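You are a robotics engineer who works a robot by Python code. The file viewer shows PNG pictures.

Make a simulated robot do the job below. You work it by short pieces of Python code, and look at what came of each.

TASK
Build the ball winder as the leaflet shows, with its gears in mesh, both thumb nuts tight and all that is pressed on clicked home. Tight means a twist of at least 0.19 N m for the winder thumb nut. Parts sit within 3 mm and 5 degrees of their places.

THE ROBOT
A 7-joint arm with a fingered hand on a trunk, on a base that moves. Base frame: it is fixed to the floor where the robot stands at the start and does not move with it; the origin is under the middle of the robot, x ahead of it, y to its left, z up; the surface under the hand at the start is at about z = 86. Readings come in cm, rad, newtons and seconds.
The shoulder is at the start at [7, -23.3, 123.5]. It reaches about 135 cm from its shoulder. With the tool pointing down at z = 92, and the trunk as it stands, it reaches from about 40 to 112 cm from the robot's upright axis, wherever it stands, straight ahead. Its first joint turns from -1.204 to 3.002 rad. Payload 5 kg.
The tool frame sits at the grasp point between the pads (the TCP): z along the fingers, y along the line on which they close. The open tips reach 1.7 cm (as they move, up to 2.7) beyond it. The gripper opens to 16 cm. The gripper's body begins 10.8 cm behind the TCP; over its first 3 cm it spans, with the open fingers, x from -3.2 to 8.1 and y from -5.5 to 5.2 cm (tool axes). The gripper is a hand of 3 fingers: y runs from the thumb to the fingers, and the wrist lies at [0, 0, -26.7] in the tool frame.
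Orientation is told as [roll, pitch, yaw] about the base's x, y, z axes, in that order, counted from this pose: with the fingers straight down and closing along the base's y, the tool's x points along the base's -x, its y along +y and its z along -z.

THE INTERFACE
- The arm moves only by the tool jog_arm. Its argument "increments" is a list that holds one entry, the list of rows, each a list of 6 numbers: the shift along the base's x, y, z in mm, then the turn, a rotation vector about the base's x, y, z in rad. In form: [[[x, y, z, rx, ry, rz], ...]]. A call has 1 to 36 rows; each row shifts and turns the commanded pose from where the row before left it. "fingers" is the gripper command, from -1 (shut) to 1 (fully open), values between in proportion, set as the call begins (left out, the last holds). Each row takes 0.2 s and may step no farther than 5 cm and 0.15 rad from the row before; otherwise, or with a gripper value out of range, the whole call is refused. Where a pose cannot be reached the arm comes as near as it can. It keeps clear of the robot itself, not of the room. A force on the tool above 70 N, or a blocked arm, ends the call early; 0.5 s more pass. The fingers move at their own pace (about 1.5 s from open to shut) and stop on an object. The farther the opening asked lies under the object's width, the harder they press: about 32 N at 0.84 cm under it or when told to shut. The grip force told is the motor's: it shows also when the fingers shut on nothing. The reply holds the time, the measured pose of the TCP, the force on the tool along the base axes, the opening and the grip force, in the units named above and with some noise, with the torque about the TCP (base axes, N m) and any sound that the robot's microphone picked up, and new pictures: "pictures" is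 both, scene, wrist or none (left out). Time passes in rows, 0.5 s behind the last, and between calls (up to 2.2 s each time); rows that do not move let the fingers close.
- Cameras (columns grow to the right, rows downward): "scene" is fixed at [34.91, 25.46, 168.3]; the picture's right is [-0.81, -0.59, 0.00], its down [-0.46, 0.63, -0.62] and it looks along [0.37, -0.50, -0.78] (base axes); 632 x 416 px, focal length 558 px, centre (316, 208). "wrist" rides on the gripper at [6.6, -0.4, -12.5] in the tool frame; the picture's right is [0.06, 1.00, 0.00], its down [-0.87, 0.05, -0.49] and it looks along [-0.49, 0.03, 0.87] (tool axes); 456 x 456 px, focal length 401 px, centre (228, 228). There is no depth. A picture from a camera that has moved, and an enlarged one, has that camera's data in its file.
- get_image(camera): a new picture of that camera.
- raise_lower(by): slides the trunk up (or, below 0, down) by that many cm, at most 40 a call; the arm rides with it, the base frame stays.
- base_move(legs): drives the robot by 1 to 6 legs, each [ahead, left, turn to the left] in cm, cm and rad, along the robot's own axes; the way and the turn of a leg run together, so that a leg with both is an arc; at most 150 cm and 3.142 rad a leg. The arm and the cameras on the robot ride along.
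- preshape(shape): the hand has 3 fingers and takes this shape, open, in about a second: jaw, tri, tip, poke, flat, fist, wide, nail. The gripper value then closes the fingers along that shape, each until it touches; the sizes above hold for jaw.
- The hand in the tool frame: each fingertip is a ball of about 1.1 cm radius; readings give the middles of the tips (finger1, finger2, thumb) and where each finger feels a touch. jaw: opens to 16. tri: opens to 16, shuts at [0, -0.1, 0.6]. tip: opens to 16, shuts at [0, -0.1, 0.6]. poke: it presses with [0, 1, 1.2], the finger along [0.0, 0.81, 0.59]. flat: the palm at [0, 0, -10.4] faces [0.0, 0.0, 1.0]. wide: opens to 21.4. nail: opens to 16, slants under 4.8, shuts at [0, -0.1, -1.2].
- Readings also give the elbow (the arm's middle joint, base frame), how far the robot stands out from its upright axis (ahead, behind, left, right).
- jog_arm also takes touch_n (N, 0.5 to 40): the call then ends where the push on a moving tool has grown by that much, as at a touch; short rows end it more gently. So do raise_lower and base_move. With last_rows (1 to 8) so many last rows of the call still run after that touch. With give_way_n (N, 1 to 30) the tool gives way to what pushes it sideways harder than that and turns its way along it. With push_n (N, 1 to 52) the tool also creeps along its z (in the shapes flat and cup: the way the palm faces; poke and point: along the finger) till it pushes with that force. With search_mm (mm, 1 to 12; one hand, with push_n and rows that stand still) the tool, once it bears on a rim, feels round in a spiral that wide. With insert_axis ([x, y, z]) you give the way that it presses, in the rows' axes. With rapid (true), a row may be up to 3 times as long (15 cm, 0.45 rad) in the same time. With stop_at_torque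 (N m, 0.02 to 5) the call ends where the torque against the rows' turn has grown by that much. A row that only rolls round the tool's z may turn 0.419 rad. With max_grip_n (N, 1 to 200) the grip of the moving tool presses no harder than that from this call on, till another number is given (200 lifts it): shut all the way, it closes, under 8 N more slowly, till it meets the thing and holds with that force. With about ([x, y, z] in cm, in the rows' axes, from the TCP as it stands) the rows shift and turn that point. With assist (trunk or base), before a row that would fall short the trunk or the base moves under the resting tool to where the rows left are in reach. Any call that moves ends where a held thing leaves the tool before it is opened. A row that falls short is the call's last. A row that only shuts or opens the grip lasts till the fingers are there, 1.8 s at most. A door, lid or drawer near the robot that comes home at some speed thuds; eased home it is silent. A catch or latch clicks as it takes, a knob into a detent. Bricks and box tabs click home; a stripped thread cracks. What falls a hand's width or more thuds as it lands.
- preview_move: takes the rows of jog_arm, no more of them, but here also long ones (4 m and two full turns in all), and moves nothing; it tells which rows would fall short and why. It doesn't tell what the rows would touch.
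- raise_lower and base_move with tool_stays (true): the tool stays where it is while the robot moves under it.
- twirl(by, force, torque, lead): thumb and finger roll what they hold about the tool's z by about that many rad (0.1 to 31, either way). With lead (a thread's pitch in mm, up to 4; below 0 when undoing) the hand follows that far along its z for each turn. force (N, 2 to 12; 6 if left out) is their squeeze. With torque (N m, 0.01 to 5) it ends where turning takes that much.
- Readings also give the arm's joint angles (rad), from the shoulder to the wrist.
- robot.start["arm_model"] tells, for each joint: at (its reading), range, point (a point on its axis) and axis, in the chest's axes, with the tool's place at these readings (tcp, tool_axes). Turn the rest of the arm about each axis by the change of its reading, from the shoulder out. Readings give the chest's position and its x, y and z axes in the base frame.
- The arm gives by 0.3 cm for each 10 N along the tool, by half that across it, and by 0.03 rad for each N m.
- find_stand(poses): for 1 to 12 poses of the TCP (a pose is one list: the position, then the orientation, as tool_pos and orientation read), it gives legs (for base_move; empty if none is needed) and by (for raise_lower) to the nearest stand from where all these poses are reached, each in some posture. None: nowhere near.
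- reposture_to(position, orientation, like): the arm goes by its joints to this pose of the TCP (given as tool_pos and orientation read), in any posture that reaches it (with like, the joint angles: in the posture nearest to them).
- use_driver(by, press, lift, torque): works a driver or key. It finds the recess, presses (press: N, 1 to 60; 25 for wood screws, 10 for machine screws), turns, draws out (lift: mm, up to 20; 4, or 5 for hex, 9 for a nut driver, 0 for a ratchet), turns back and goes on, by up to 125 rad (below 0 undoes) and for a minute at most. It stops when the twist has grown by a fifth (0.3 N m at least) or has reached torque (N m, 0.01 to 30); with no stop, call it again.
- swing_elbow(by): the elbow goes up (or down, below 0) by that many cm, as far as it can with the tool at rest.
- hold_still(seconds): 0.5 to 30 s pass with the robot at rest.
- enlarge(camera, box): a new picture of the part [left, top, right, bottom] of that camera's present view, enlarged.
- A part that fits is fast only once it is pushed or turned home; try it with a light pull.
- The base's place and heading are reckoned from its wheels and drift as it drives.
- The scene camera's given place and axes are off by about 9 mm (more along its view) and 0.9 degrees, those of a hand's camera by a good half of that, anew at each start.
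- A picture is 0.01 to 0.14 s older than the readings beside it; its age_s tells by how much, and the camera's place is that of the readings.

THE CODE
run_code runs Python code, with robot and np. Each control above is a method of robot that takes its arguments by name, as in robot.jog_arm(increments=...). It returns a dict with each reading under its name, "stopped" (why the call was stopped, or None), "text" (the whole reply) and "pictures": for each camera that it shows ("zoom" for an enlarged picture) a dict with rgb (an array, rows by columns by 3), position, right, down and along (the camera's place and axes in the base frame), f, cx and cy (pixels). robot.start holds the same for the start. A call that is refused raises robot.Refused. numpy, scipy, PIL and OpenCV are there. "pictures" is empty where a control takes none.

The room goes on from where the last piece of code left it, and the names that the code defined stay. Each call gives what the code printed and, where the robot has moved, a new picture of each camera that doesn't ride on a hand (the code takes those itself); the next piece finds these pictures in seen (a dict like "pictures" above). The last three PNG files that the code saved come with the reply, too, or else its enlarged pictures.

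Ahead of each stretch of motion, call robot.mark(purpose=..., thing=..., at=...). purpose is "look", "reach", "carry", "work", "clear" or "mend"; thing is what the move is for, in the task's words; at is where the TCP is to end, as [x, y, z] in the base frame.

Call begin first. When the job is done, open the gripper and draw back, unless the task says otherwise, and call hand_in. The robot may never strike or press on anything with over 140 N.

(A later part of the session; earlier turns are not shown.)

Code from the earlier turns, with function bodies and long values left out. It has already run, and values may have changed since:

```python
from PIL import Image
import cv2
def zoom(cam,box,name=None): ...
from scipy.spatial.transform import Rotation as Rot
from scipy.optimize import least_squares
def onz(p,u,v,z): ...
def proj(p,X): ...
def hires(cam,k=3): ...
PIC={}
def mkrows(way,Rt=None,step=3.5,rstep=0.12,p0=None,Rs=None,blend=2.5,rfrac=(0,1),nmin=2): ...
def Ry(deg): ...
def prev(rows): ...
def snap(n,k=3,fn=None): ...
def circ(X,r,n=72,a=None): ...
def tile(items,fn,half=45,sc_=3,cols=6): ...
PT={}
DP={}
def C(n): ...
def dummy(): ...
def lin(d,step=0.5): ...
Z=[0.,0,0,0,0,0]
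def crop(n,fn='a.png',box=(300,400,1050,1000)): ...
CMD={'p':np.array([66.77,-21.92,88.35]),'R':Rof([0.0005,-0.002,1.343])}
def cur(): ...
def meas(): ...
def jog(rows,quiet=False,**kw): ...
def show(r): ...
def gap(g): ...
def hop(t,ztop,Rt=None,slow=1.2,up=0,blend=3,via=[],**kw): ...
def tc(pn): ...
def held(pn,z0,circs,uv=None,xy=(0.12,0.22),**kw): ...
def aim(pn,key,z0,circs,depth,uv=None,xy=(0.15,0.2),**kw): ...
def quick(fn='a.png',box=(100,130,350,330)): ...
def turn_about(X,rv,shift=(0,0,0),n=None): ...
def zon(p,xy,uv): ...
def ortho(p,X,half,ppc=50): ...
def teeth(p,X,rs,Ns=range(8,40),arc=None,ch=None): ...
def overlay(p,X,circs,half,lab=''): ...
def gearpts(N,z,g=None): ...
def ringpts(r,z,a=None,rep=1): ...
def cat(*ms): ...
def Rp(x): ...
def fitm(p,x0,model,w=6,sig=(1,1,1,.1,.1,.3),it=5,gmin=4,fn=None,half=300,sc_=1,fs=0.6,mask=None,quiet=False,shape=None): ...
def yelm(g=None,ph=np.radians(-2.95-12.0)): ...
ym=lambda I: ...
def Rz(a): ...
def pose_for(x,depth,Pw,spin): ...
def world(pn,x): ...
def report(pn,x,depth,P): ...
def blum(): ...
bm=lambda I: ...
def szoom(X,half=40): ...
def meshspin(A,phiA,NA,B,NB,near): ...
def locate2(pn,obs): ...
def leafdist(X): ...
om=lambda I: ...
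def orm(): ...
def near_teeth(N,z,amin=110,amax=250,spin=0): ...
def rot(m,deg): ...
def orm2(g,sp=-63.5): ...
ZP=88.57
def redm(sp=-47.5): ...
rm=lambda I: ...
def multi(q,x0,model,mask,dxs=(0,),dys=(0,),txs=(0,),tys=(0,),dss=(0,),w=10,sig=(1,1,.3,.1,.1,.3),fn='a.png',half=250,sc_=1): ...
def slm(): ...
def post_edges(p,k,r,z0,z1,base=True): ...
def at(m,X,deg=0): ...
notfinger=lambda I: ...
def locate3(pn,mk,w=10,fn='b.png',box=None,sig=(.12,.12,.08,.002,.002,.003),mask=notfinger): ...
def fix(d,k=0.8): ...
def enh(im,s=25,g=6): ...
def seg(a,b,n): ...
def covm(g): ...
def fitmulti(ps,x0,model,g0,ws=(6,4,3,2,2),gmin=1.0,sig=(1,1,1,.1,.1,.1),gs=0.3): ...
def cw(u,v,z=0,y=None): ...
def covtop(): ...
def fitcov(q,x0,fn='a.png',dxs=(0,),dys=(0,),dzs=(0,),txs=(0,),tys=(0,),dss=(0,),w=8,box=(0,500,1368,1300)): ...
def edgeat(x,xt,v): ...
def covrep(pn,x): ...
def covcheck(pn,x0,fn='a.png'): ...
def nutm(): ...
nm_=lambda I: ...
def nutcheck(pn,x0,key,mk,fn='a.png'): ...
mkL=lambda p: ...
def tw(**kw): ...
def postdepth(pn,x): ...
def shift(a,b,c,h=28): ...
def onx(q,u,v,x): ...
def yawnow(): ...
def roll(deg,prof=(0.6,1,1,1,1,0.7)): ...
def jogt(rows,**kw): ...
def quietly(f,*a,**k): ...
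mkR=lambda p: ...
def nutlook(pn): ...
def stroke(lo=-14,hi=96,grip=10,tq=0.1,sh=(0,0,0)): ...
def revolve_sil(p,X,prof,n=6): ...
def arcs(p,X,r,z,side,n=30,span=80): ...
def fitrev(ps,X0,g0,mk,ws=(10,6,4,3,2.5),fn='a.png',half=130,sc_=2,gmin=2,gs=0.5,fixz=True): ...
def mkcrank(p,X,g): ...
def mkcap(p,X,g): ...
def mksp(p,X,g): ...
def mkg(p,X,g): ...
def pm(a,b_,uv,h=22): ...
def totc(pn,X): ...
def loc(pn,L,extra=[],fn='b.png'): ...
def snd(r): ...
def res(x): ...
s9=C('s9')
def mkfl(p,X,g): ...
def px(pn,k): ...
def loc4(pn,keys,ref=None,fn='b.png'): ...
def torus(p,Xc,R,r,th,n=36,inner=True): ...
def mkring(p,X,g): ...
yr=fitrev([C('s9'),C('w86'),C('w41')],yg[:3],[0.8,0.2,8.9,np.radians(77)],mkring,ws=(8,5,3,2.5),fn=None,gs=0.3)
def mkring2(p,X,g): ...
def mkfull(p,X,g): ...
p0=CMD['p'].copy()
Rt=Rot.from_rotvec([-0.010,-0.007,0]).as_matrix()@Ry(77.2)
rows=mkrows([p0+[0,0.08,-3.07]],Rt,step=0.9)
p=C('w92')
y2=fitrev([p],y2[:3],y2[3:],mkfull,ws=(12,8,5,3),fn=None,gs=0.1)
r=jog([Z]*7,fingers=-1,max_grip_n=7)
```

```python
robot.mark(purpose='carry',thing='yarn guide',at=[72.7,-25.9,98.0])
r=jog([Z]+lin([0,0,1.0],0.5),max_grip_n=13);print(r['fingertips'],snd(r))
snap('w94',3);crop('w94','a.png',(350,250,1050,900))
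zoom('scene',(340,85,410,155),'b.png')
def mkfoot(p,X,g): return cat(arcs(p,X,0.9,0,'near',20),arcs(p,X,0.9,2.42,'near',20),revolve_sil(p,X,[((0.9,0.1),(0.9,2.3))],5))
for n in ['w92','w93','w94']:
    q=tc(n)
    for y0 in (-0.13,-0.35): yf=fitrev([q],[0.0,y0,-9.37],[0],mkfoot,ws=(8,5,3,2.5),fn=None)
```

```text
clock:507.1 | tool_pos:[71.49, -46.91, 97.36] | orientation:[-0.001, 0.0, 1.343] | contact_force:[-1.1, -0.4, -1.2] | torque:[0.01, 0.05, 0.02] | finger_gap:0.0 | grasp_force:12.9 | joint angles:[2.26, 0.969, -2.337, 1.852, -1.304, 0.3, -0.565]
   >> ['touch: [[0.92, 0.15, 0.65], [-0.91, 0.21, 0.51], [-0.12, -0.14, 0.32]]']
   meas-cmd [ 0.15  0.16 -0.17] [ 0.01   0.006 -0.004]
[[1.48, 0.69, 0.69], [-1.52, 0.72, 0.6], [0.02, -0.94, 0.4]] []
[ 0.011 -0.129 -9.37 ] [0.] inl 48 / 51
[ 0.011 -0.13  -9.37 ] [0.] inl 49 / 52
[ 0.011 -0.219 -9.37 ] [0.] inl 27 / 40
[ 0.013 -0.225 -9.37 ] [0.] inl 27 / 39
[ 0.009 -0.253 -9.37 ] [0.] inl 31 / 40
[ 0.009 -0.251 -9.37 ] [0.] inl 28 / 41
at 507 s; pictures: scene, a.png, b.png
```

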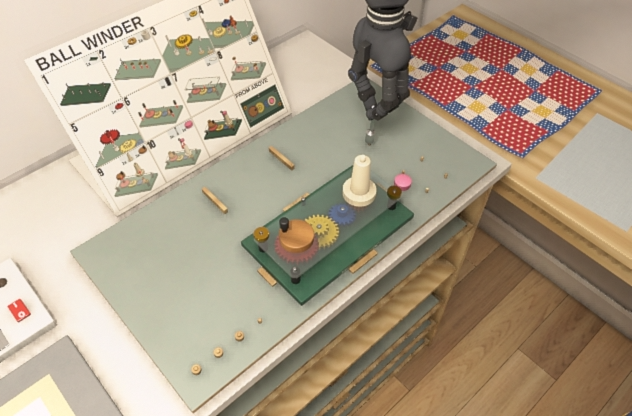

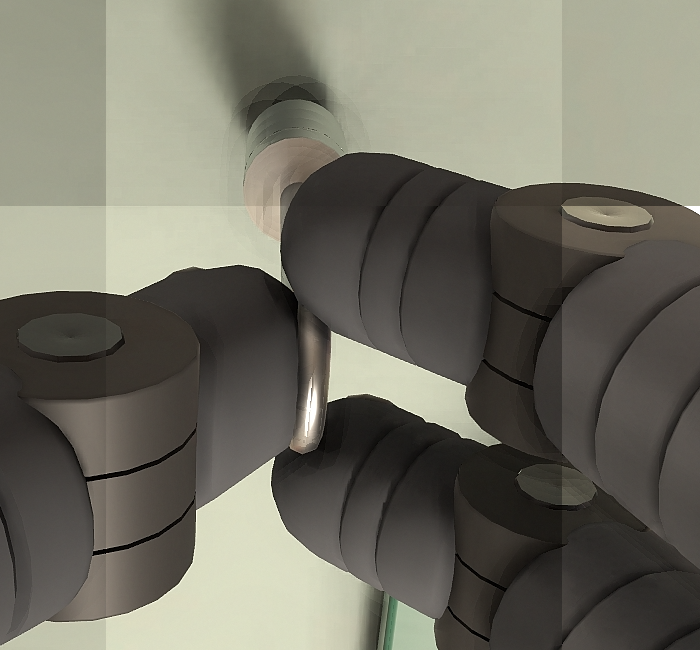

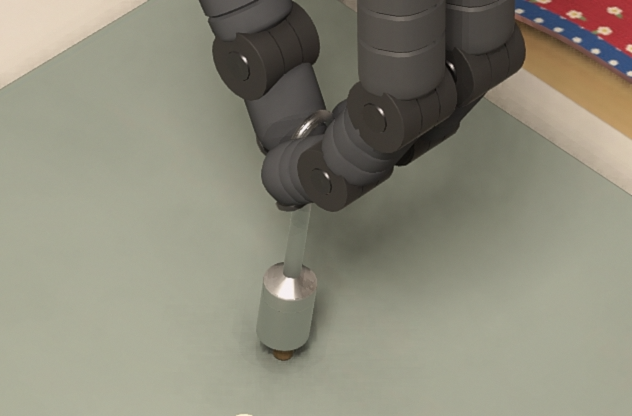

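```python
GP=PT['gpin'].copy()
tt=GP-Rz(np.radians(77))@[0.01,-0.25,0]+[-0.05,-0.03,0];tt[2]=101.9;print(tt)
p0=CMD['p'].copy()
rows=lin([0,0,1.2],0.6)+mkrows([[p0[0],p0[1],102.8],[73.8,-34,102.8],[tt[0],tt[1],102.6],tt],p0=p0+[0,0,1.2],blend=3,step=2.8);print(len(rows));prev(rows)
r=jog(rows);print(snd(r))
snap('w95',3,'a.png')
uv=proj(s9,GP+[0,0,4])/4;zoom('scene',(int(uv[0]-55),int(uv[1]-40),int(uv[0]+55),int(uv[1]+40)),'b.png')
```

```text
[ 72.392 -25.913 101.9  ]
14
every row is in reach
fingertips at the last pose, as now bent (base frame): [[71.6, -27.1, 101.2], [72.2, -24.1, 101.2], [73.5, -26.0, 101.4]]
clock:510.3 | tool_pos:[72.72, -25.73, 101.94] | orientation:[-0.001, 0.0, 1.343] | contact_force:[0.9, 0.9, -1.7] | torque:[-0.01, 0.01, -0.02] | finger_gap:0.0 | grasp_force:12.7 | joint angles:[2.204, 0.698, -2.169, 1.927, -1.255, 0.379, -0.197]
   >> ['touch: [[0.96, 0.2, 0.56], [-0.88, 0.23, 0.5], [-0.11, -0.09, 0.54]]']
   meas-cmd [0.33 0.18 0.04] [ 0.01   0.006 -0.004]
[]
at 510 s; pictures: scene, a.png, b.png
```

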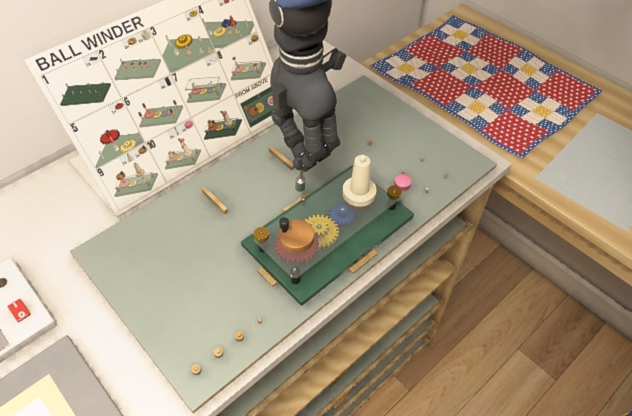

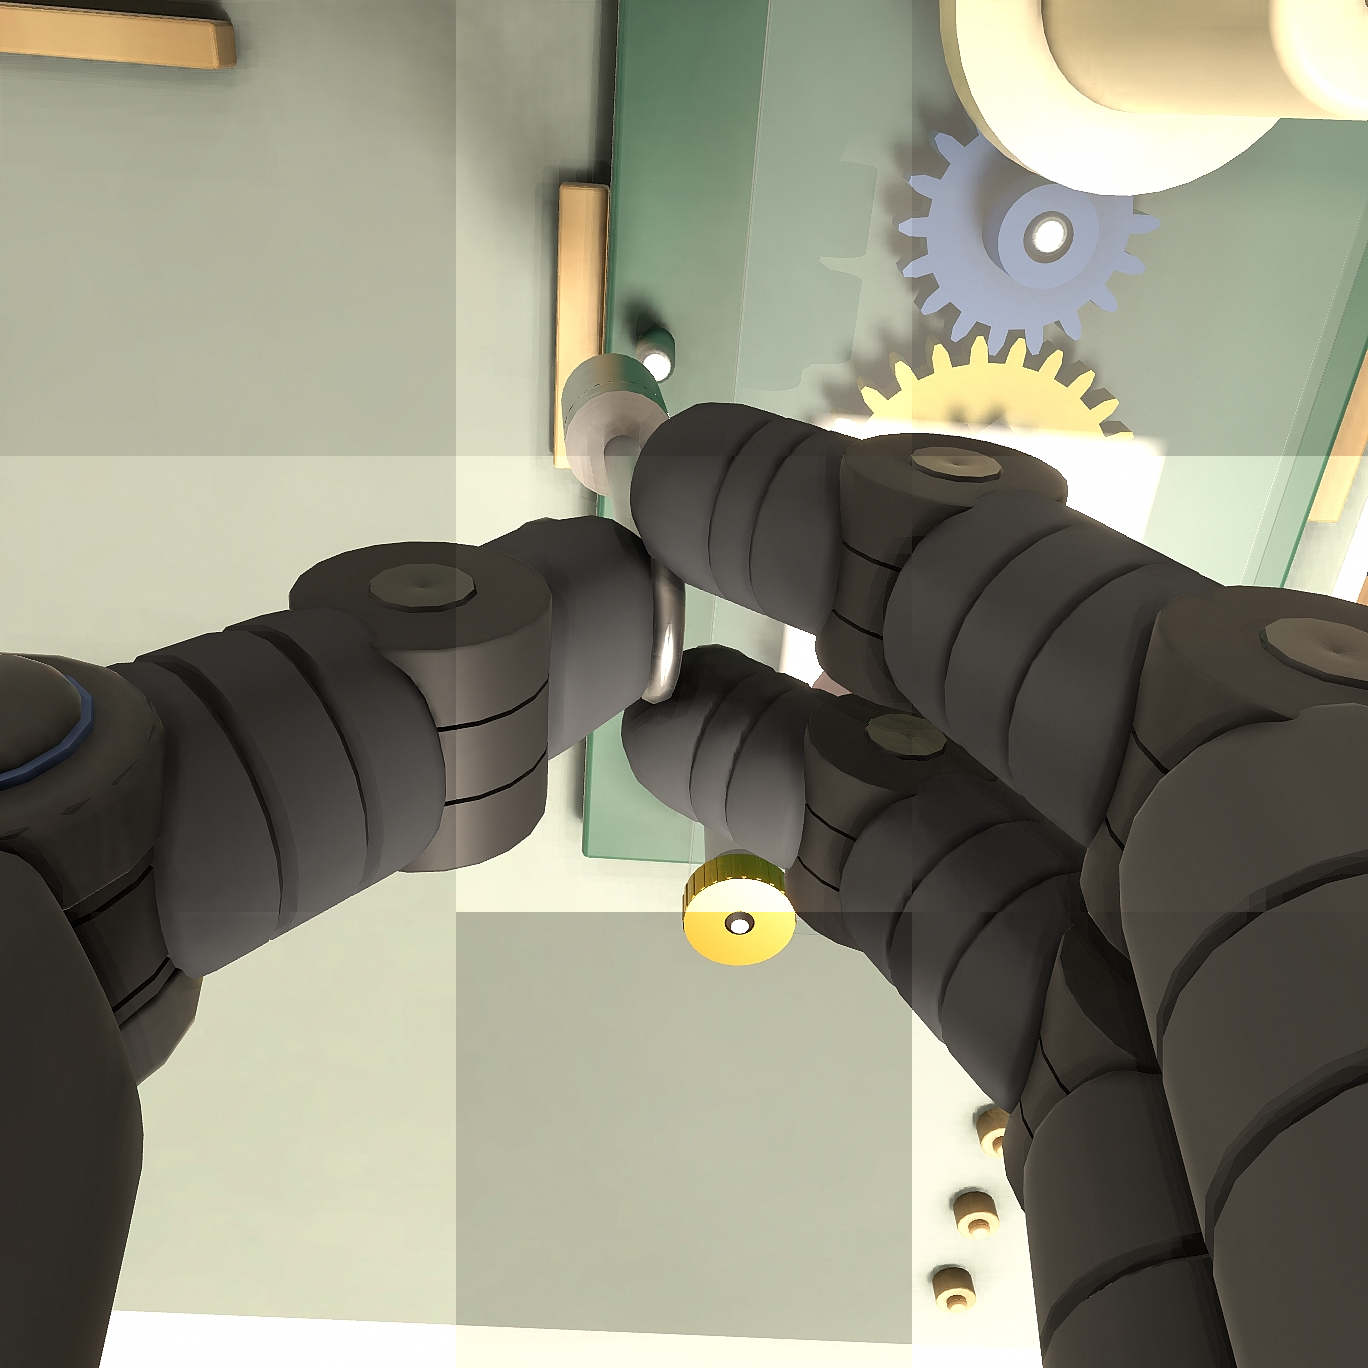

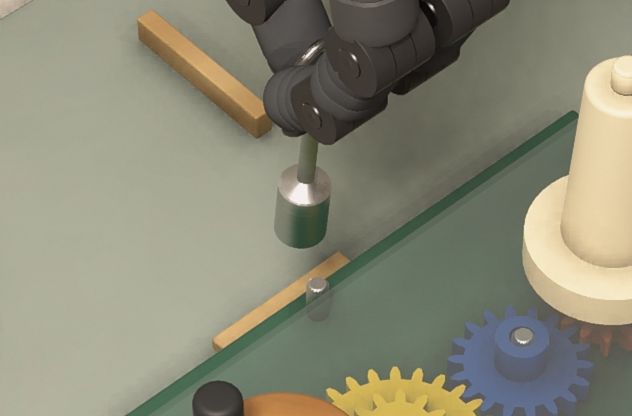

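```python
p=loc('w95',[('gpin',(656,365),0.26,-1),('ax3',(1048,235),0.26,-1),('pBL',(739,926),0.2,-1)],fn=None)
q=tc('w95')
def gmodel(q,x):
    """guide in its own frame, origin at the ring's centre"""
    R=Rp(x);cam=dict(position=R.T@(q['position']-x[:3]));X=np.array([0,0,-8.85])
    P1,T1=cat(arcs(cam,X,0.9,0,'near',20),arcs(cam,X,0.9,2.42,'near',20),arcs(cam,X,0.9,2.42,'far',20),revolve_sil(cam,X,[((0.9,0.1),(0.9,2.3))],5),revolve_sil(cam,X,[((0.29,3.0),(0.29,6.0))],8))
    P2,T2=torus(cam,np.zeros(3),0.8,0.19,0.0,n=48,inner=False)
    return np.vstack([P1+X,P2]),np.vstack([T1,T2])
def fitg(pn,x0,fn='a.png'):
    q=tc(pn);x=np.array(x0,float);im=q['rgb'].astype(int)
    dark=cv2.morphologyEx(((im.max(2)<95)&(im[...,1]-im[...,0]<6)).astype(np.uint8),cv2.MORPH_OPEN,np.ones((15,15)))
    dark=cv2.erode(dark,np.ones((5,5)))
    for w in (10,5,3):
        P,T=gmodel(q,x);uv=proj(q,x[:3]+P@Rp(x).T).round().astype(int);ok=dark[uv[:,1],uv[:,0]]==0
        x,inl,_=fitm(q,x,(P[ok],T[ok]),w=w,sig=(.1,.1,.03,.1,.1,.05),it=3,gmin=2,quiet=w>3,fn=fn if w==3 else None,half=330,sc_=1)
    return x
xg=fitg('w95',[0.02,0.03,-0.52,-0.09,0,0])
d,axs,sp,B=report('w95',xg,8.85,GP)
```

```text
gpin 0.27 0.46 [657.252 366.636] [0.022 0.036 0.   ]
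ax3 0.27 0.39 [1049.932  237.106] [0.084 0.046 0.   ]
pBL 0.2 0.02 [739.877 926.504] [ 0.058 -0.003  0.   ]
locate w95 [-0.     0.     0.001 -0.047 -0.05   0.067] {'gpin': [-1.2, 0.2], 'ax3': [1.0, -0.2], 'pBL': [0.2, 0.0]}
fitm [ 0.009  0.081 -0.538] tilt [-6.3 -0.7] spin -0.57 inl 81 / 86 
axis [-0.111  0.011  0.994] spin 76.63 mouth [ 73.45  -25.99   92.552] pin-mouth [-0.762  0.06  -2.356]
at 510 s; pictures: a.png
```

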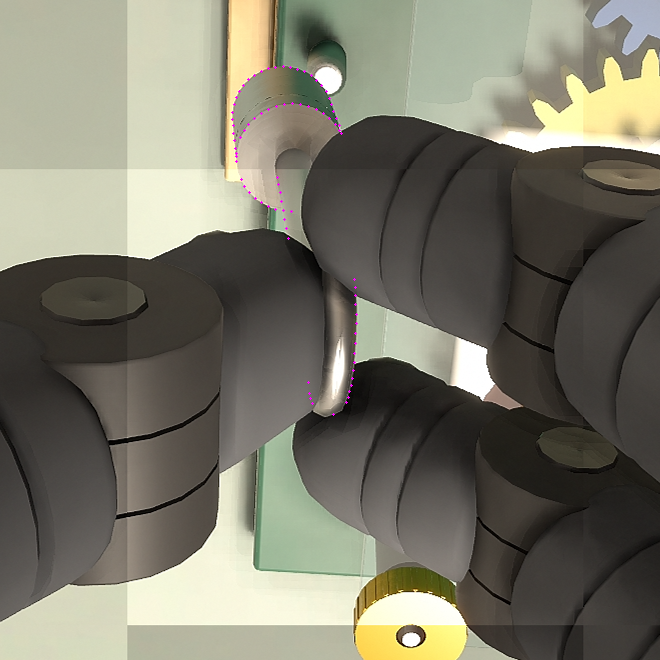

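```python
p0=CMD['p'].copy();Rt=Rot.from_rotvec([0.011,0.111,0.006]).as_matrix()@CMD['R']
rows=mkrows([p0+[0.38,0.0,-1.7]],Rt,step=0.45,rstep=0.035,rfrac=(0,0.8));print(len(rows))
r=jog(rows)
snap('w96',3,'b.png')
DP['w96']=DP['w95'].copy();p=C('w96');print({k:proj(p,PT[k]).round() for k in ['gpin','ax3','ax2','pBL','pFL']})
xg=fitg('w96',xg)
```

```text
7
clock:511.8 | tool_pos:[72.94, -25.83, 100.1] | orientation:[0.104, 0.012, 1.355] | contact_force:[0.3, -0.2, -0.8] | torque:[-0.02, -0.02, 0.0] | finger_gap:0.0 | grasp_force:12.8 | joint angles:[2.161, 0.665, -2.182, 1.848, -1.276, 0.468, -0.265]
   >> ['touch: [[0.94, 0.2, 0.65], [-0.89, 0.17, 0.53], [-0.09, -0.08, 0.5]]']
   meas-cmd [ 0.17  0.08 -0.1 ] [ 0.01  0.   -0.  ]
{'gpin': array([613., 394.]), 'ax3': array([1026.,  252.]), 'ax2': array([964., 551.]), 'pBL': array([719., 979.]), 'pFL': array([1077.,  943.])}
fitm [ 0.012  0.085 -0.556] tilt [-6.7 -0.7] spin 0.38 inl 75 / 86
at 512 s; pictures: scene, b.png, a.png
```

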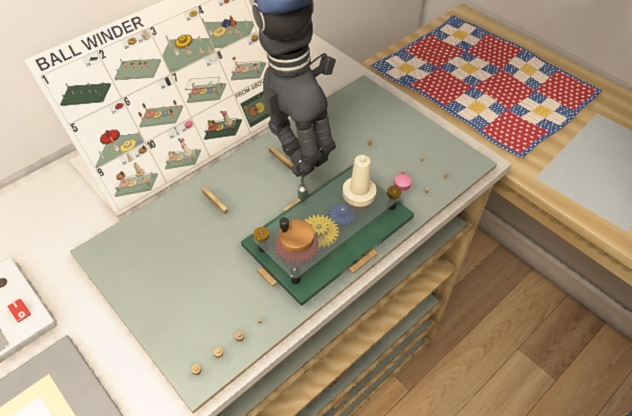

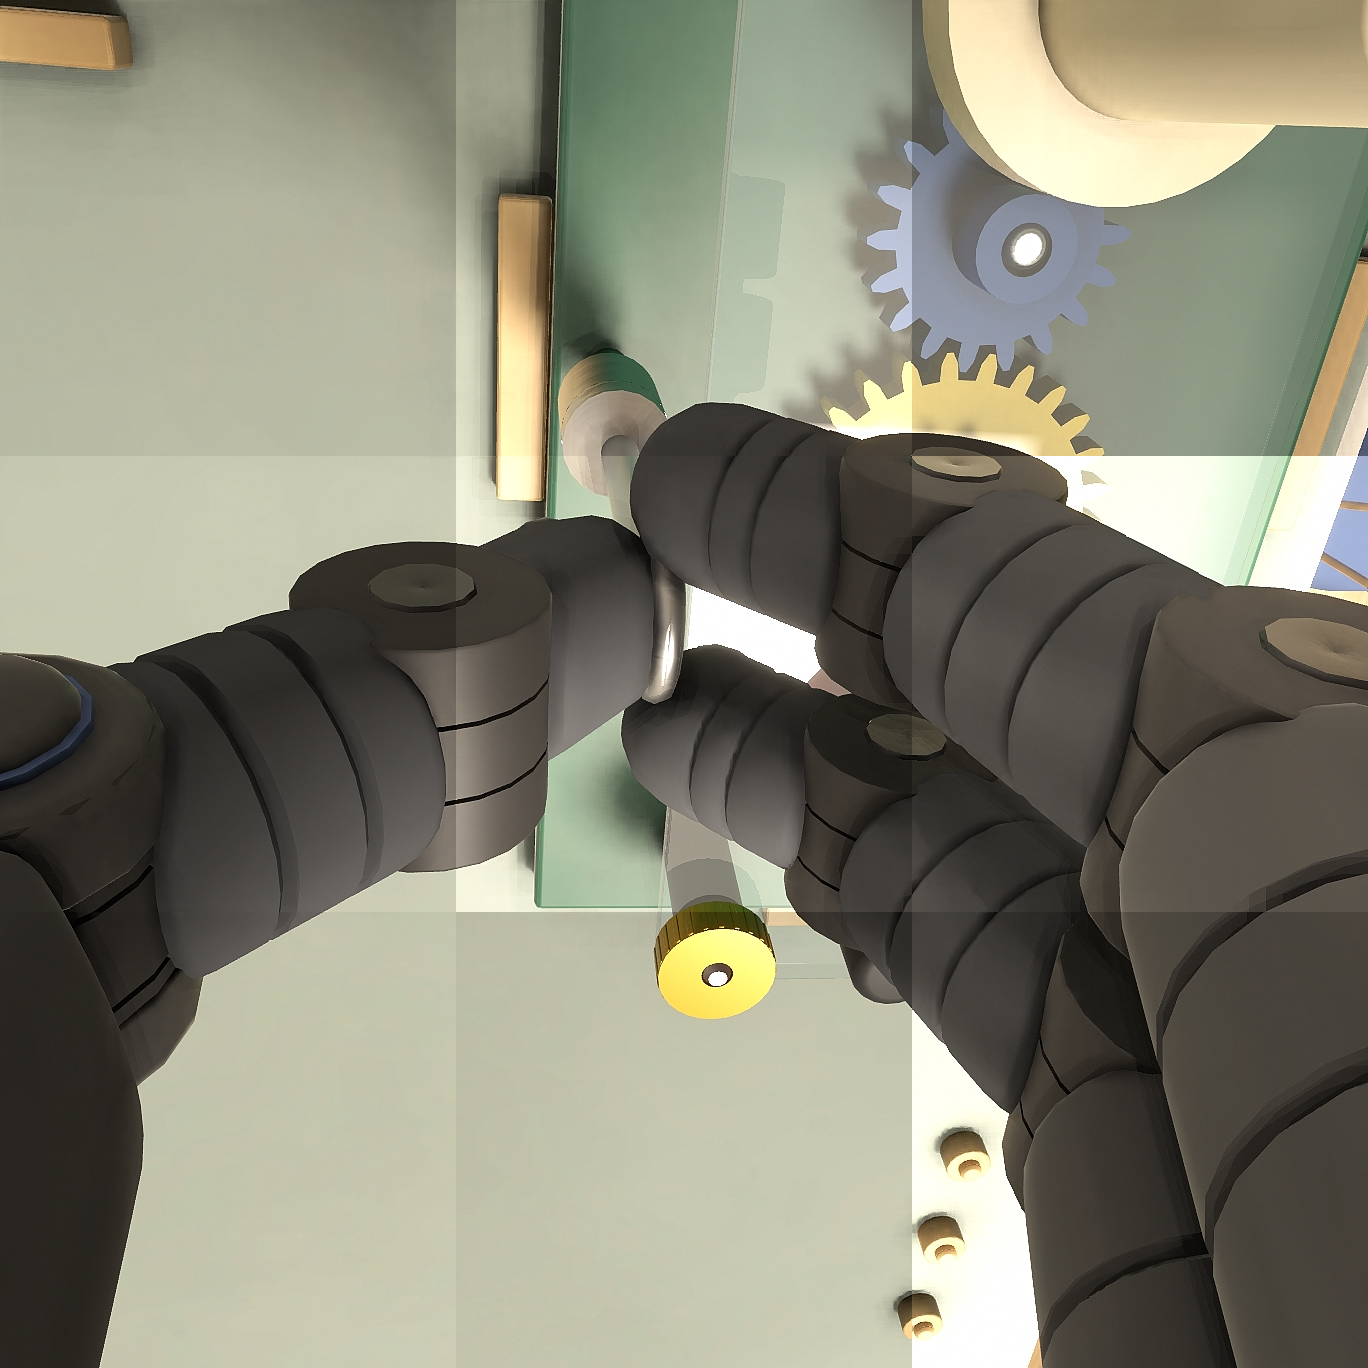

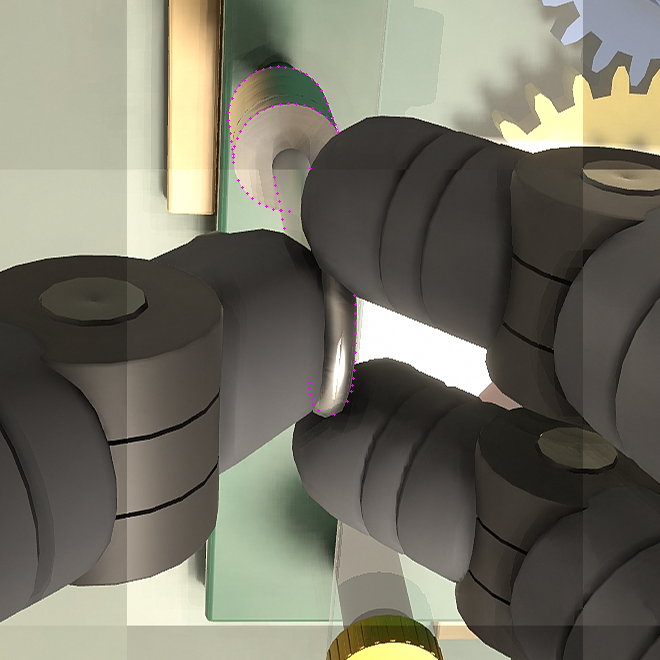

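```python
p=loc('w96',[('ax3',(1027,248),0.26,-1),('pBL',(717,978),0.2,-1)],fn=None)
d,axs,sp,B=report('w96',xg,8.85,GP)
uv=proj(s9,GP+[0,0,1])/4;zoom('scene',(int(uv[0]-30),int(uv[1]-22),int(uv[0]+30),int(uv[1]+22)),'b.png')
```

```text
ax3 0.26 0.39 [1027.787  249.762] [0.043 0.011 0.   ]
pBL 0.2 0.03 [717.895 978.876] [ 0.077 -0.011  0.   ]
locate w96 [ 0.    -0.     0.001 -0.052  0.     0.   ] {'ax3': [-0.3, -0.1], 'pBL': [0.5, 0.1]}
axis [-0.013  0.001  1.   ] spin 77.98 mouth [ 72.815 -25.893  90.715] pin-mouth [-0.126 -0.037 -0.519]
at 512 s; pictures: b.png
```

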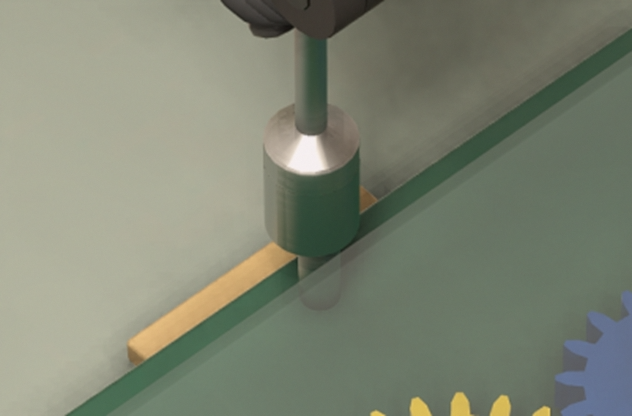

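```python
robot.mark(purpose='work',thing='yarn guide',at=[72.9,-25.9,97.95])
rows=[[0,-0.25,-1.3,0,0.0055,-0.004]]*2+lin([0,0,-2.15],0.18)
r=jog(rows,touch_n=4);print(snd(r),CMD['p'],r['fingertips'])
zoom('scene',(int(uv[0]-45),int(uv[1]-50),int(uv[0]+45),int(uv[1]+15)),'b.png');quick()
```

```text
clock:515.0 | tool_pos:[72.97, -25.94, 97.88] | orientation:[0.12, 0.015, 1.345] | contact_force:[0.3, -0.2, 1.7] | torque:[0.04, 0.01, 0.03] | finger_gap:0.0 | grasp_force:13.2 | joint angles:[2.135, 0.66, -2.197, 1.838, -1.257, 0.463, -0.258]
   >> ['touch: [-, [-0.94, 0.25, 0.39], [-0.38, 0.01, 0.33]]']
   meas-cmd [0.2  0.02 0.09] [ 0.011  0.005 -0.002]
[] [ 72.772 -25.963  97.79 ] [[1.6, 0.2, 0.31], [-1.48, 0.62, 0.51], [-0.01, -0.46, 0.25]]
at 515 s; pictures: scene, b.png, a.png
```

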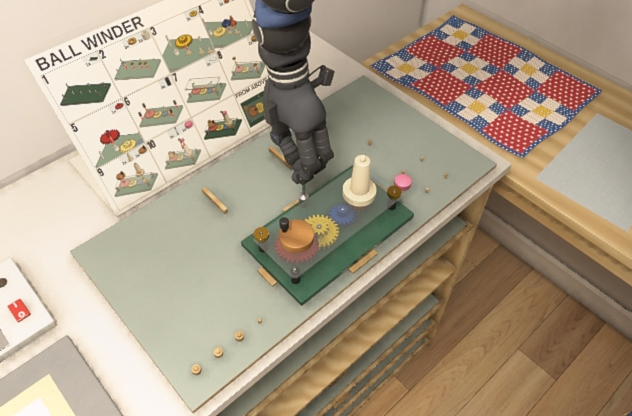

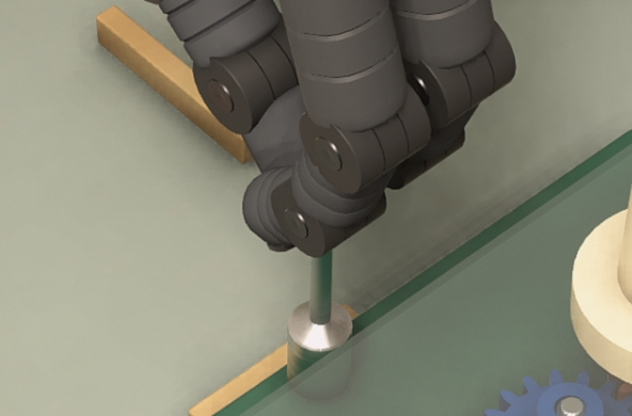

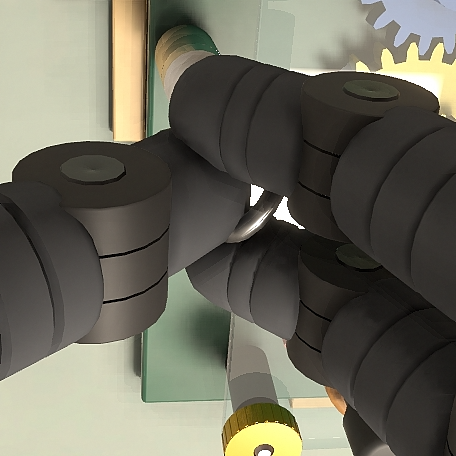

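```python
snap('w97',3,'b.png');print(r['text'])
z=robot.enlarge(camera='wrist',box=[170,100,290,260])['pictures']['zoom'];Image.fromarray(z['rgb']).resize((912,912)).save('a.png')
```

```text
clock: 515.0
tool_pos: [72.97, -25.94, 97.88]
orientation: [0.12, 0.015, 1.345]
contact_force: [0.3, -0.2, 1.7]
torque: [0.04, 0.01, 0.03]
finger_gap: 0.0
grasp_force: 13.2
shape: tip
fingertips: [[1.6, 0.2, 0.31], [-1.48, 0.62, 0.51], [-0.01, -0.46, 0.25]]
touch: [-, [-0.94, 0.25, 0.39], [-0.38, 0.01, 0.33]]
joint angles: [2.135, 0.66, -2.197, 1.838, -1.257, 0.463, -0.258]
elbow: [47.24, -55.37, 146.34]
joints allow a turn about the tool's z of: [3.316, -2.793]
trunk travel left (down, up): [-62.6, 31.4]
robot x, y, heading: [-0.16, -0.33, 0.001]
stands out: [82.2, 28.0, 28.0, 65.8]
chest position: [0.56, -0.38, 123.65]
chest axes: [[1.0, 0.0, -0.0045], [0.0, 1.0, 0.004], [0.0045, -0.004, 1.0]]
at 515 s; pictures: b.png, a.png
```

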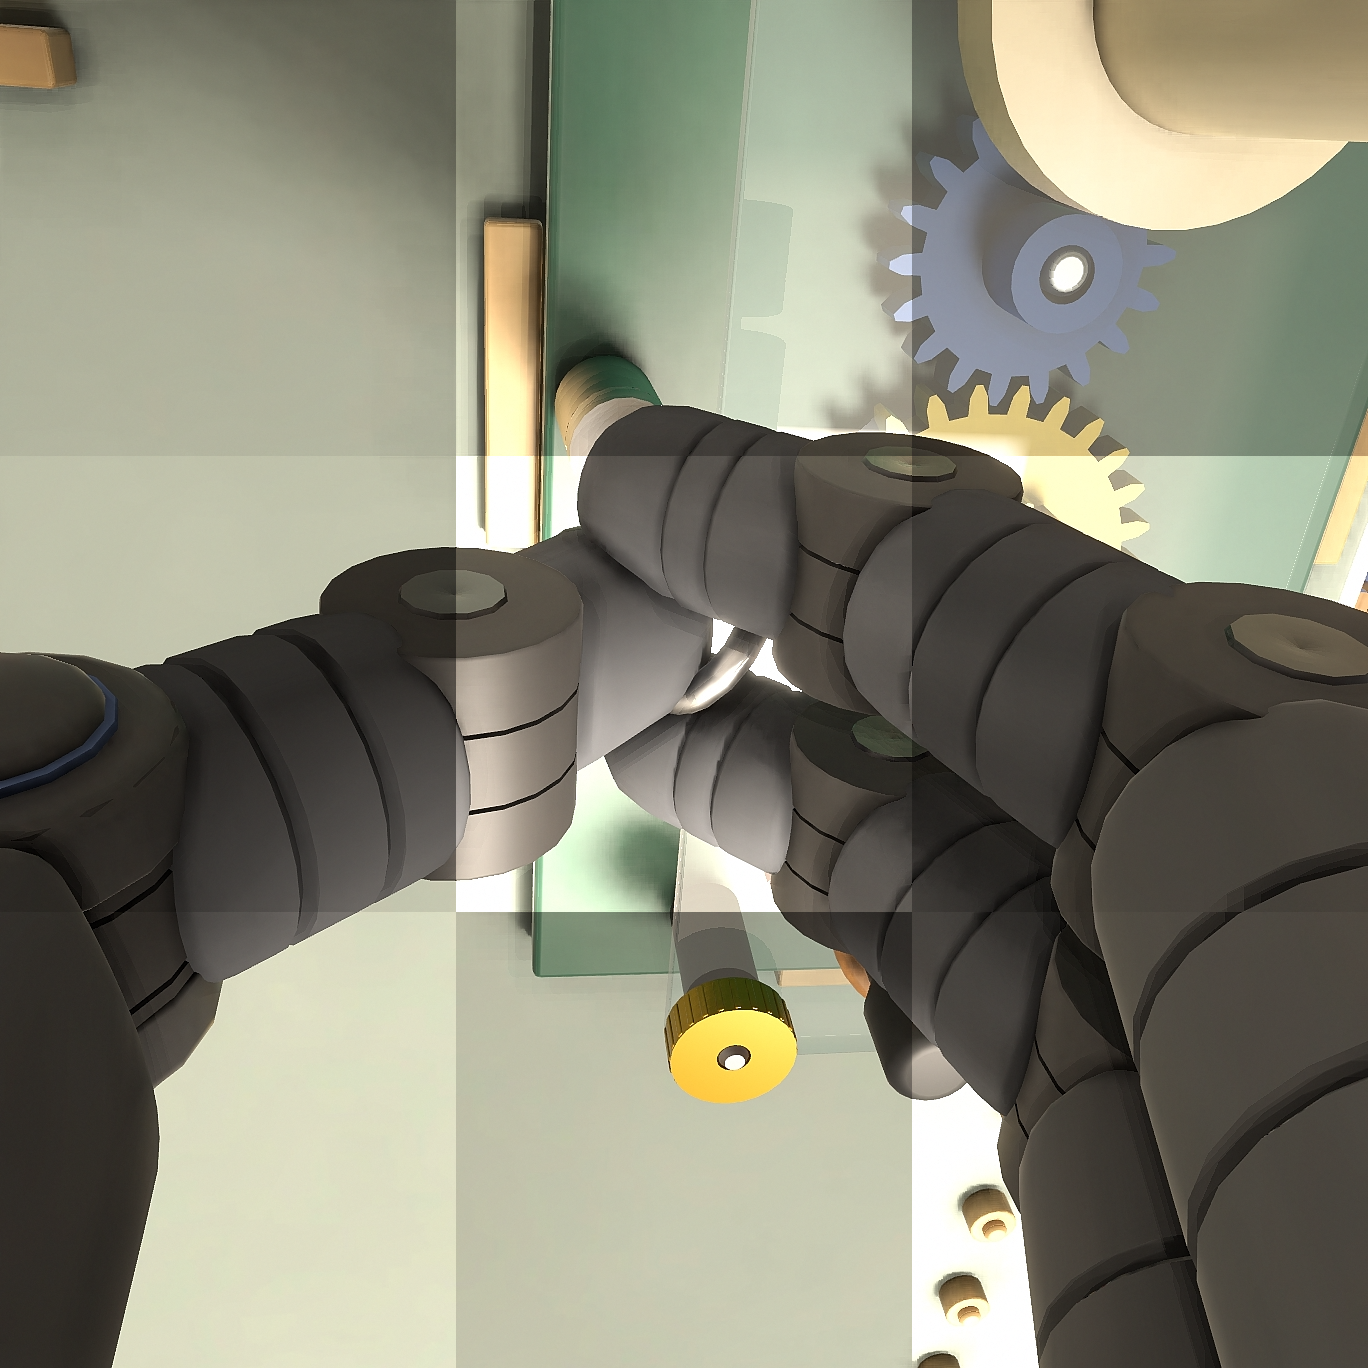

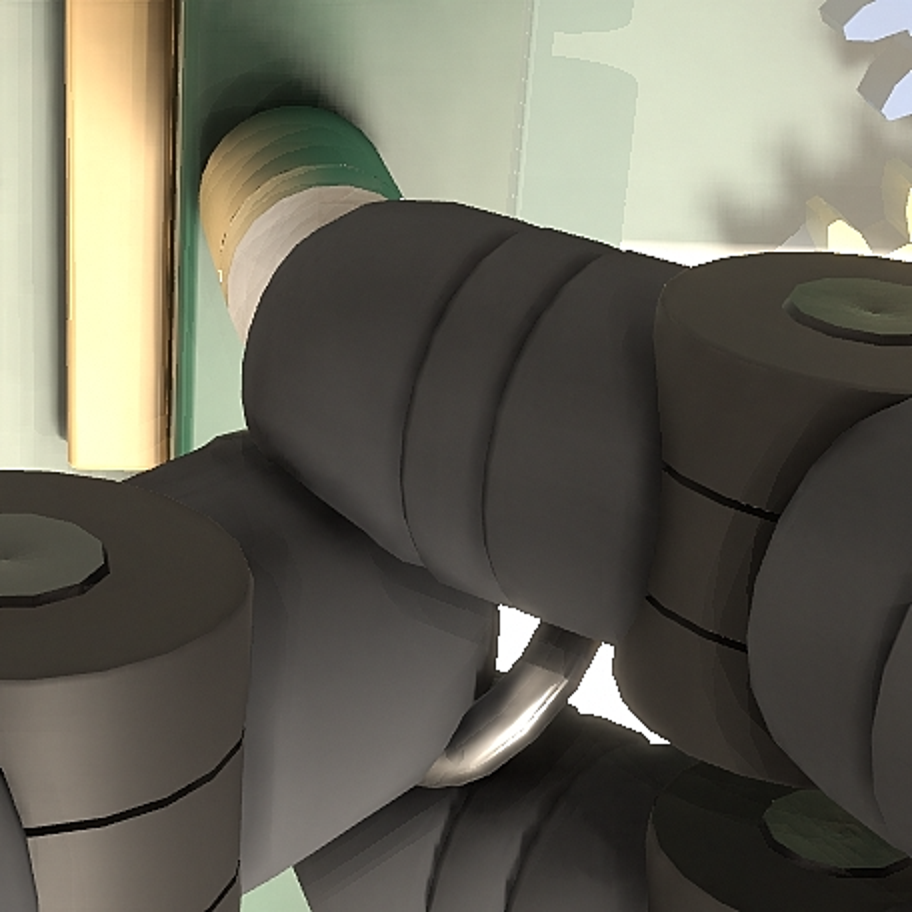

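```python
p=loc('w97',[('ax3',(1068,273),0.26,-1),('pBL',(735,1062),0.2,-1)],fn=None)
cv=lambda L:np.array([(450+u*0.5263,300+v*0.5263) for u,v in L])
outer=cv([(432,787),(462,786),(495,770),(530,742),(565,703),(585,675),(600,645)]);inner=cv([(440,755),(470,712),(522,660),(541,622)])
PIC['s10']=hires('scene',4);s10=C('s10')
def gR(v): return Rot.from_rotvec([v[0],v[1],0]).as_matrix()@Rz(v[2])
def ringdist(p,uv,Xc,R):
    a=np.linspace(0,2*np.pi,360);Cc=Xc+0.8*(np.cos(a)[:,None]*R[:,0]+np.sin(a)[:,None]*R[:,2]);out=[]
    for u in uv:
        dv=p['along']+p['right']*(u[0]-p['cx'])/p['f']+p['down']*(u[1]-p['cy'])/p['f'];dv/=np.linalg.norm(dv)
        out.append(np.linalg.norm(np.cross(Cc-p['position'],dv),axis=1).min())
    return np.array(out)
foot=np.array([GP[0],GP[1],ZP+0.1])
for s0 in (20,35,50,120):
    s=least_squares(lambda v:np.r_[(ringdist(p,np.vstack([outer,inner]),foot+gR(v)[:,2]*8.85,gR(v))-0.19)/0.015,v[:2]/0.1],[0,0,np.radians(s0)])
    print(s0,np.degrees(s.x).round(1),round(s.cost,1),'ring',foot+gR(s.x)[:,2]*8.85,'tc',totc('w97',foot+gR(s.x)[:,2]*8.85))
    if s0==20:v=s.x
R=gR(v);Xc=foot+R[:,2]*8.85;a=np.linspace(0,6.28,40);ring=Xc+0.8*(np.cos(a)[:,None]*R[:,0]+np.sin(a)[:,None]*R[:,2]);axis_=foot+np.linspace(0,8,30)[:,None]*R[:,2];vert=foot+np.linspace(0,8,9)[:,None]*[0,0,1]
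tile([(p,proj(p,Xc),[proj(p,ring),proj(p,axis_)],'')],'a.png',half=220,sc_=2)
tile([(s10,proj(s10,foot+[0,0,4]),[proj(s10,ring),proj(s10,vert)],'')],'b.png',half=90,sc_=5)
```

```text
ax3 0.26 0.4 [1068.104  274.789] [0.02  0.086 0.   ]
pBL 0.2 0.02 [ 734.875 1062.452] [0.058 0.181 0.   ]
locate w97 [-0.001  0.     0.    -0.053 -0.06  -0.081] {'ax3': [-0.0, 0.2], 'pBL': [0.1, -0.6]}
20 [-2.1 -2.9 30.6] 79.5 ring [ 72.246 -25.613  97.503] tc [ 0.244  0.615 -0.433]
35 [-1.3 -4.1 48.5] 49.5 ring [ 72.058 -25.722  97.495] tc [ 0.097  0.772 -0.462]
50 [-1.3 -4.1 48.5] 49.5 ring [ 72.058 -25.722  97.495] tc [ 0.097  0.772 -0.462]
120 [ -2.8  -0.5 176.9] 121.9 ring [ 72.615 -25.505  97.509] tc [ 0.431  0.283 -0.383]
at 515 s; pictures: a.png, b.png
```

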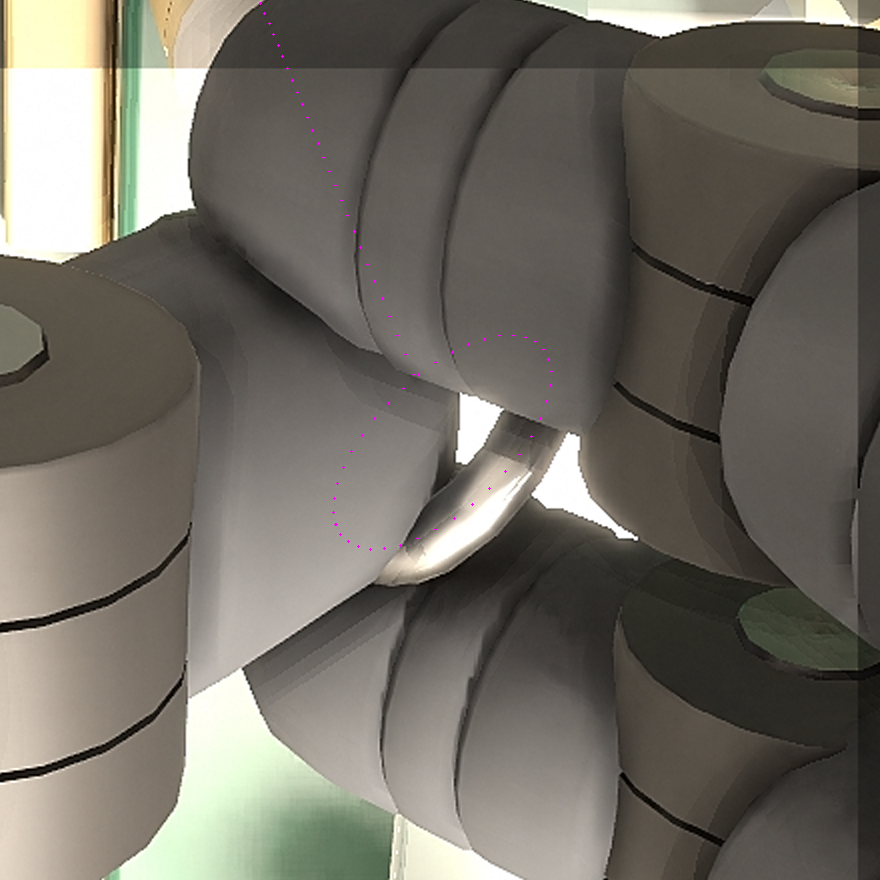

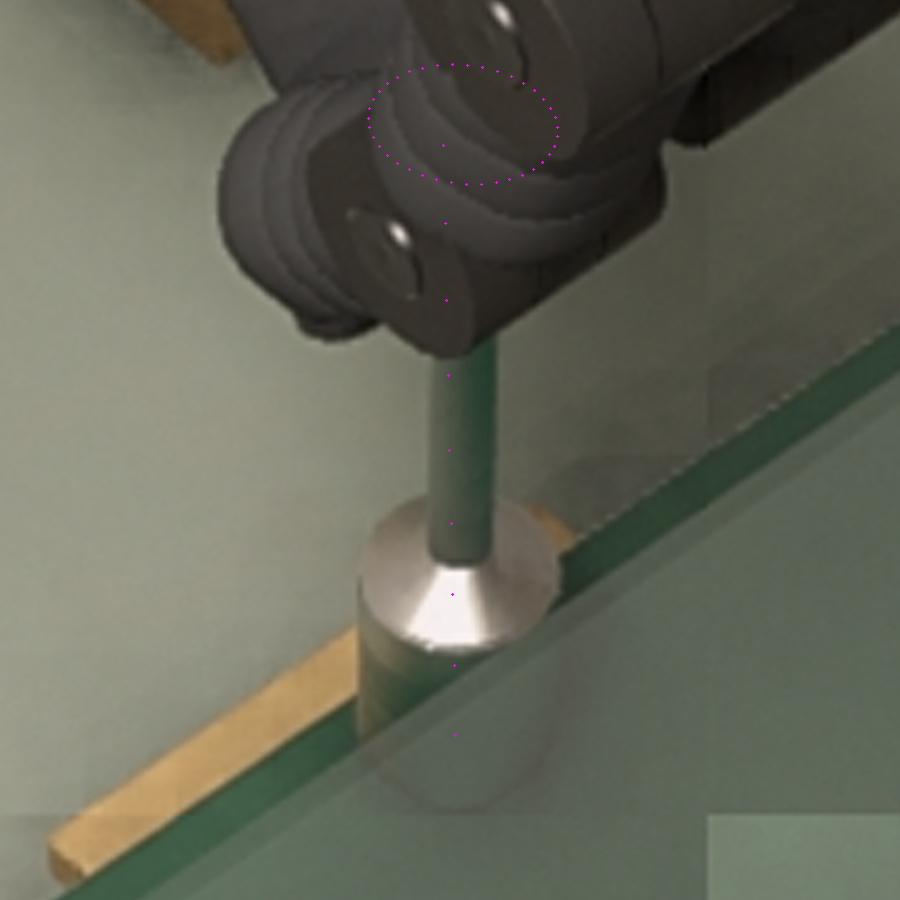

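```python
mid=cv([(440,768),(462,758),(487,738),(527,700),(555,662),(571,632)])
u0=proj(s10,foot+[0,0,4]);sp_=lambda u,v:np.array([int(u0[0])-90+u/5,int(u0[1])-90+v/5])
rodpts=[(sp_(465,380),5.0),(sp_(461,540),3.0)]
def rodres(v):
    out=[]
    for uv,h in rodpts:
        hs=np.linspace(2,7,200);U=proj(s10,foot+hs[:,None]*gR(v)[:,2]);out.append(np.interp(-uv[1],-U[:,1],U[:,0])-uv[0])
    return np.array(out)
print(rodres([0,0,0]))
def f_(v):
    R=gR(v);return np.r_[ringdist(p,mid,foot+[0,0,v[3]]+R[:,2]*8.85,R)/0.02,(rodres(v)+0.5)/1.0,v[:2]/0.1,v[3]/0.1]
best=[]
for s0 in (10,25,40,55):
  for t0 in [(0,0),(-0.04,-0.06),(0.03,-0.05)]:
    s=least_squares(f_,[*t0,np.radians(s0),0],diff_step=1e-3);best.append((s.cost,s.x))
best.sort(key=lambda b:b[0])
for c_,v in best[:4]:print(round(c_,1),np.degrees(v[:3]).round(1),v[3].round(2),'ring',foot+gR(v)[:,2]*8.85,'tc',totc('w97',foot+[0,0,v[3]]+gR(v)[:,2]*8.85))
v=best[0][1];R=gR(v);Xc=foot+[0,0,v[3]]+R[:,2]*8.85;ring=Xc+0.8*(np.cos(a)[:,None]*R[:,0]+np.sin(a)[:,None]*R[:,2]);axis_=foot+np.linspace(0,8,30)[:,None]*R[:,2]
tile([(p,proj(p,Xc),[proj(p,ring),proj(p,axis_),proj(p,circ(foot+R[:,2]*2.42,0.9,30)),proj(p,circ(foot,0.9,30))],'')],'a.png',half=280,sc_=2)
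```

```text
[-2.793 -1.331]
1.1 [-2.3 -2.8 36.8] 0.03 ring [ 72.257 -25.57   97.502] tc [ 0.288  0.618 -0.403]
1.1 [-2.3 -2.8 36.8] 0.03 ring [ 72.257 -25.568  97.502] tc [ 0.29   0.618 -0.408]
1.1 [-2.3 -2.8 36.3] 0.03 ring [ 72.261 -25.567  97.502] tc [ 0.292  0.614 -0.403]
1.1 [-2.4 -2.7 35.6] 0.04 ring [ 72.272 -25.566  97.503] tc [ 0.296  0.605 -0.393]
at 515 s; pictures: a.png
```

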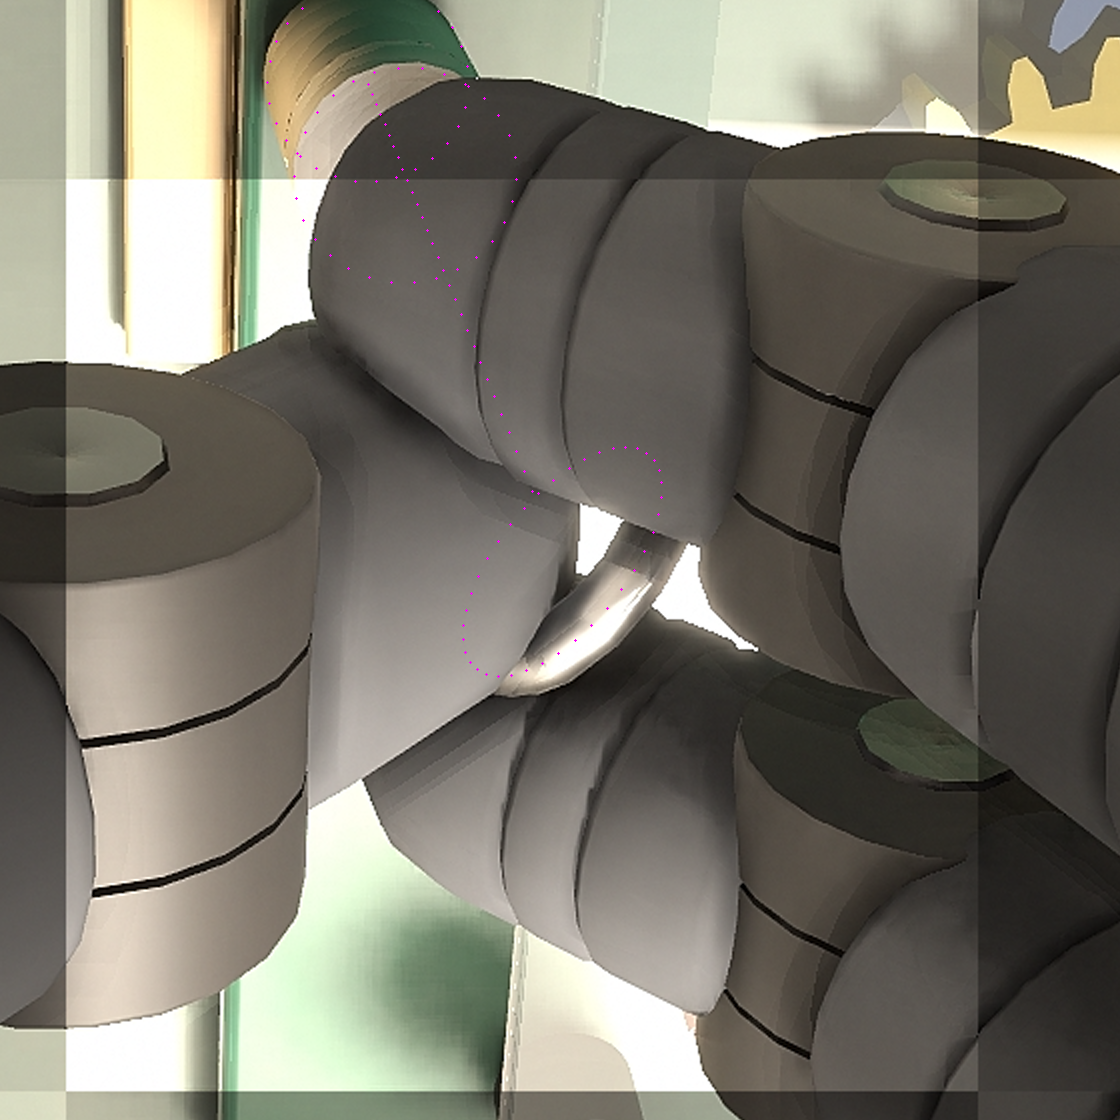

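```python
robot.mark(purpose='mend',thing='yarn guide',at=[72.85,-26.65,97.95])
p0=CMD['p'].copy();Rt=Rz(np.radians(7))@CMD['R']
rows=[Z]+mkrows([p0+[0.0,-0.70,0.05]],Rt,step=0.25,rstep=0.05);print(len(rows))
r=jog(rows,fingers=gap(1.2));print(snd(r),r['fingertips'])
snap('w98',3,'a.png');PIC['s11']=hires('scene',4)
zoom('scene',(int(uv[0]-45),int(uv[1]-50),int(uv[0]+45),int(uv[1]+15)),'b.png')
```

```text
5
clock:516.9 | tool_pos:[73.06, -26.45, 97.84] | orientation:[0.121, 0.013, 1.465] | contact_force:[-0.5, -0.1, 0.5] | torque:[0.01, -0.01, -0.05] | finger_gap:1.15 | grasp_force:0.0 | joint angles:[2.143, 0.654, -2.213, 1.834, -1.26, 0.461, -0.387]
   meas-cmd [0.29 0.21 0.  ] [ 0.012  0.007 -0.005]
[] [[1.57, 1.61, 0.64], [-1.56, 1.76, 0.61], [0.01, -1.81, 0.47]]
at 517 s; pictures: scene, a.png, b.png
```

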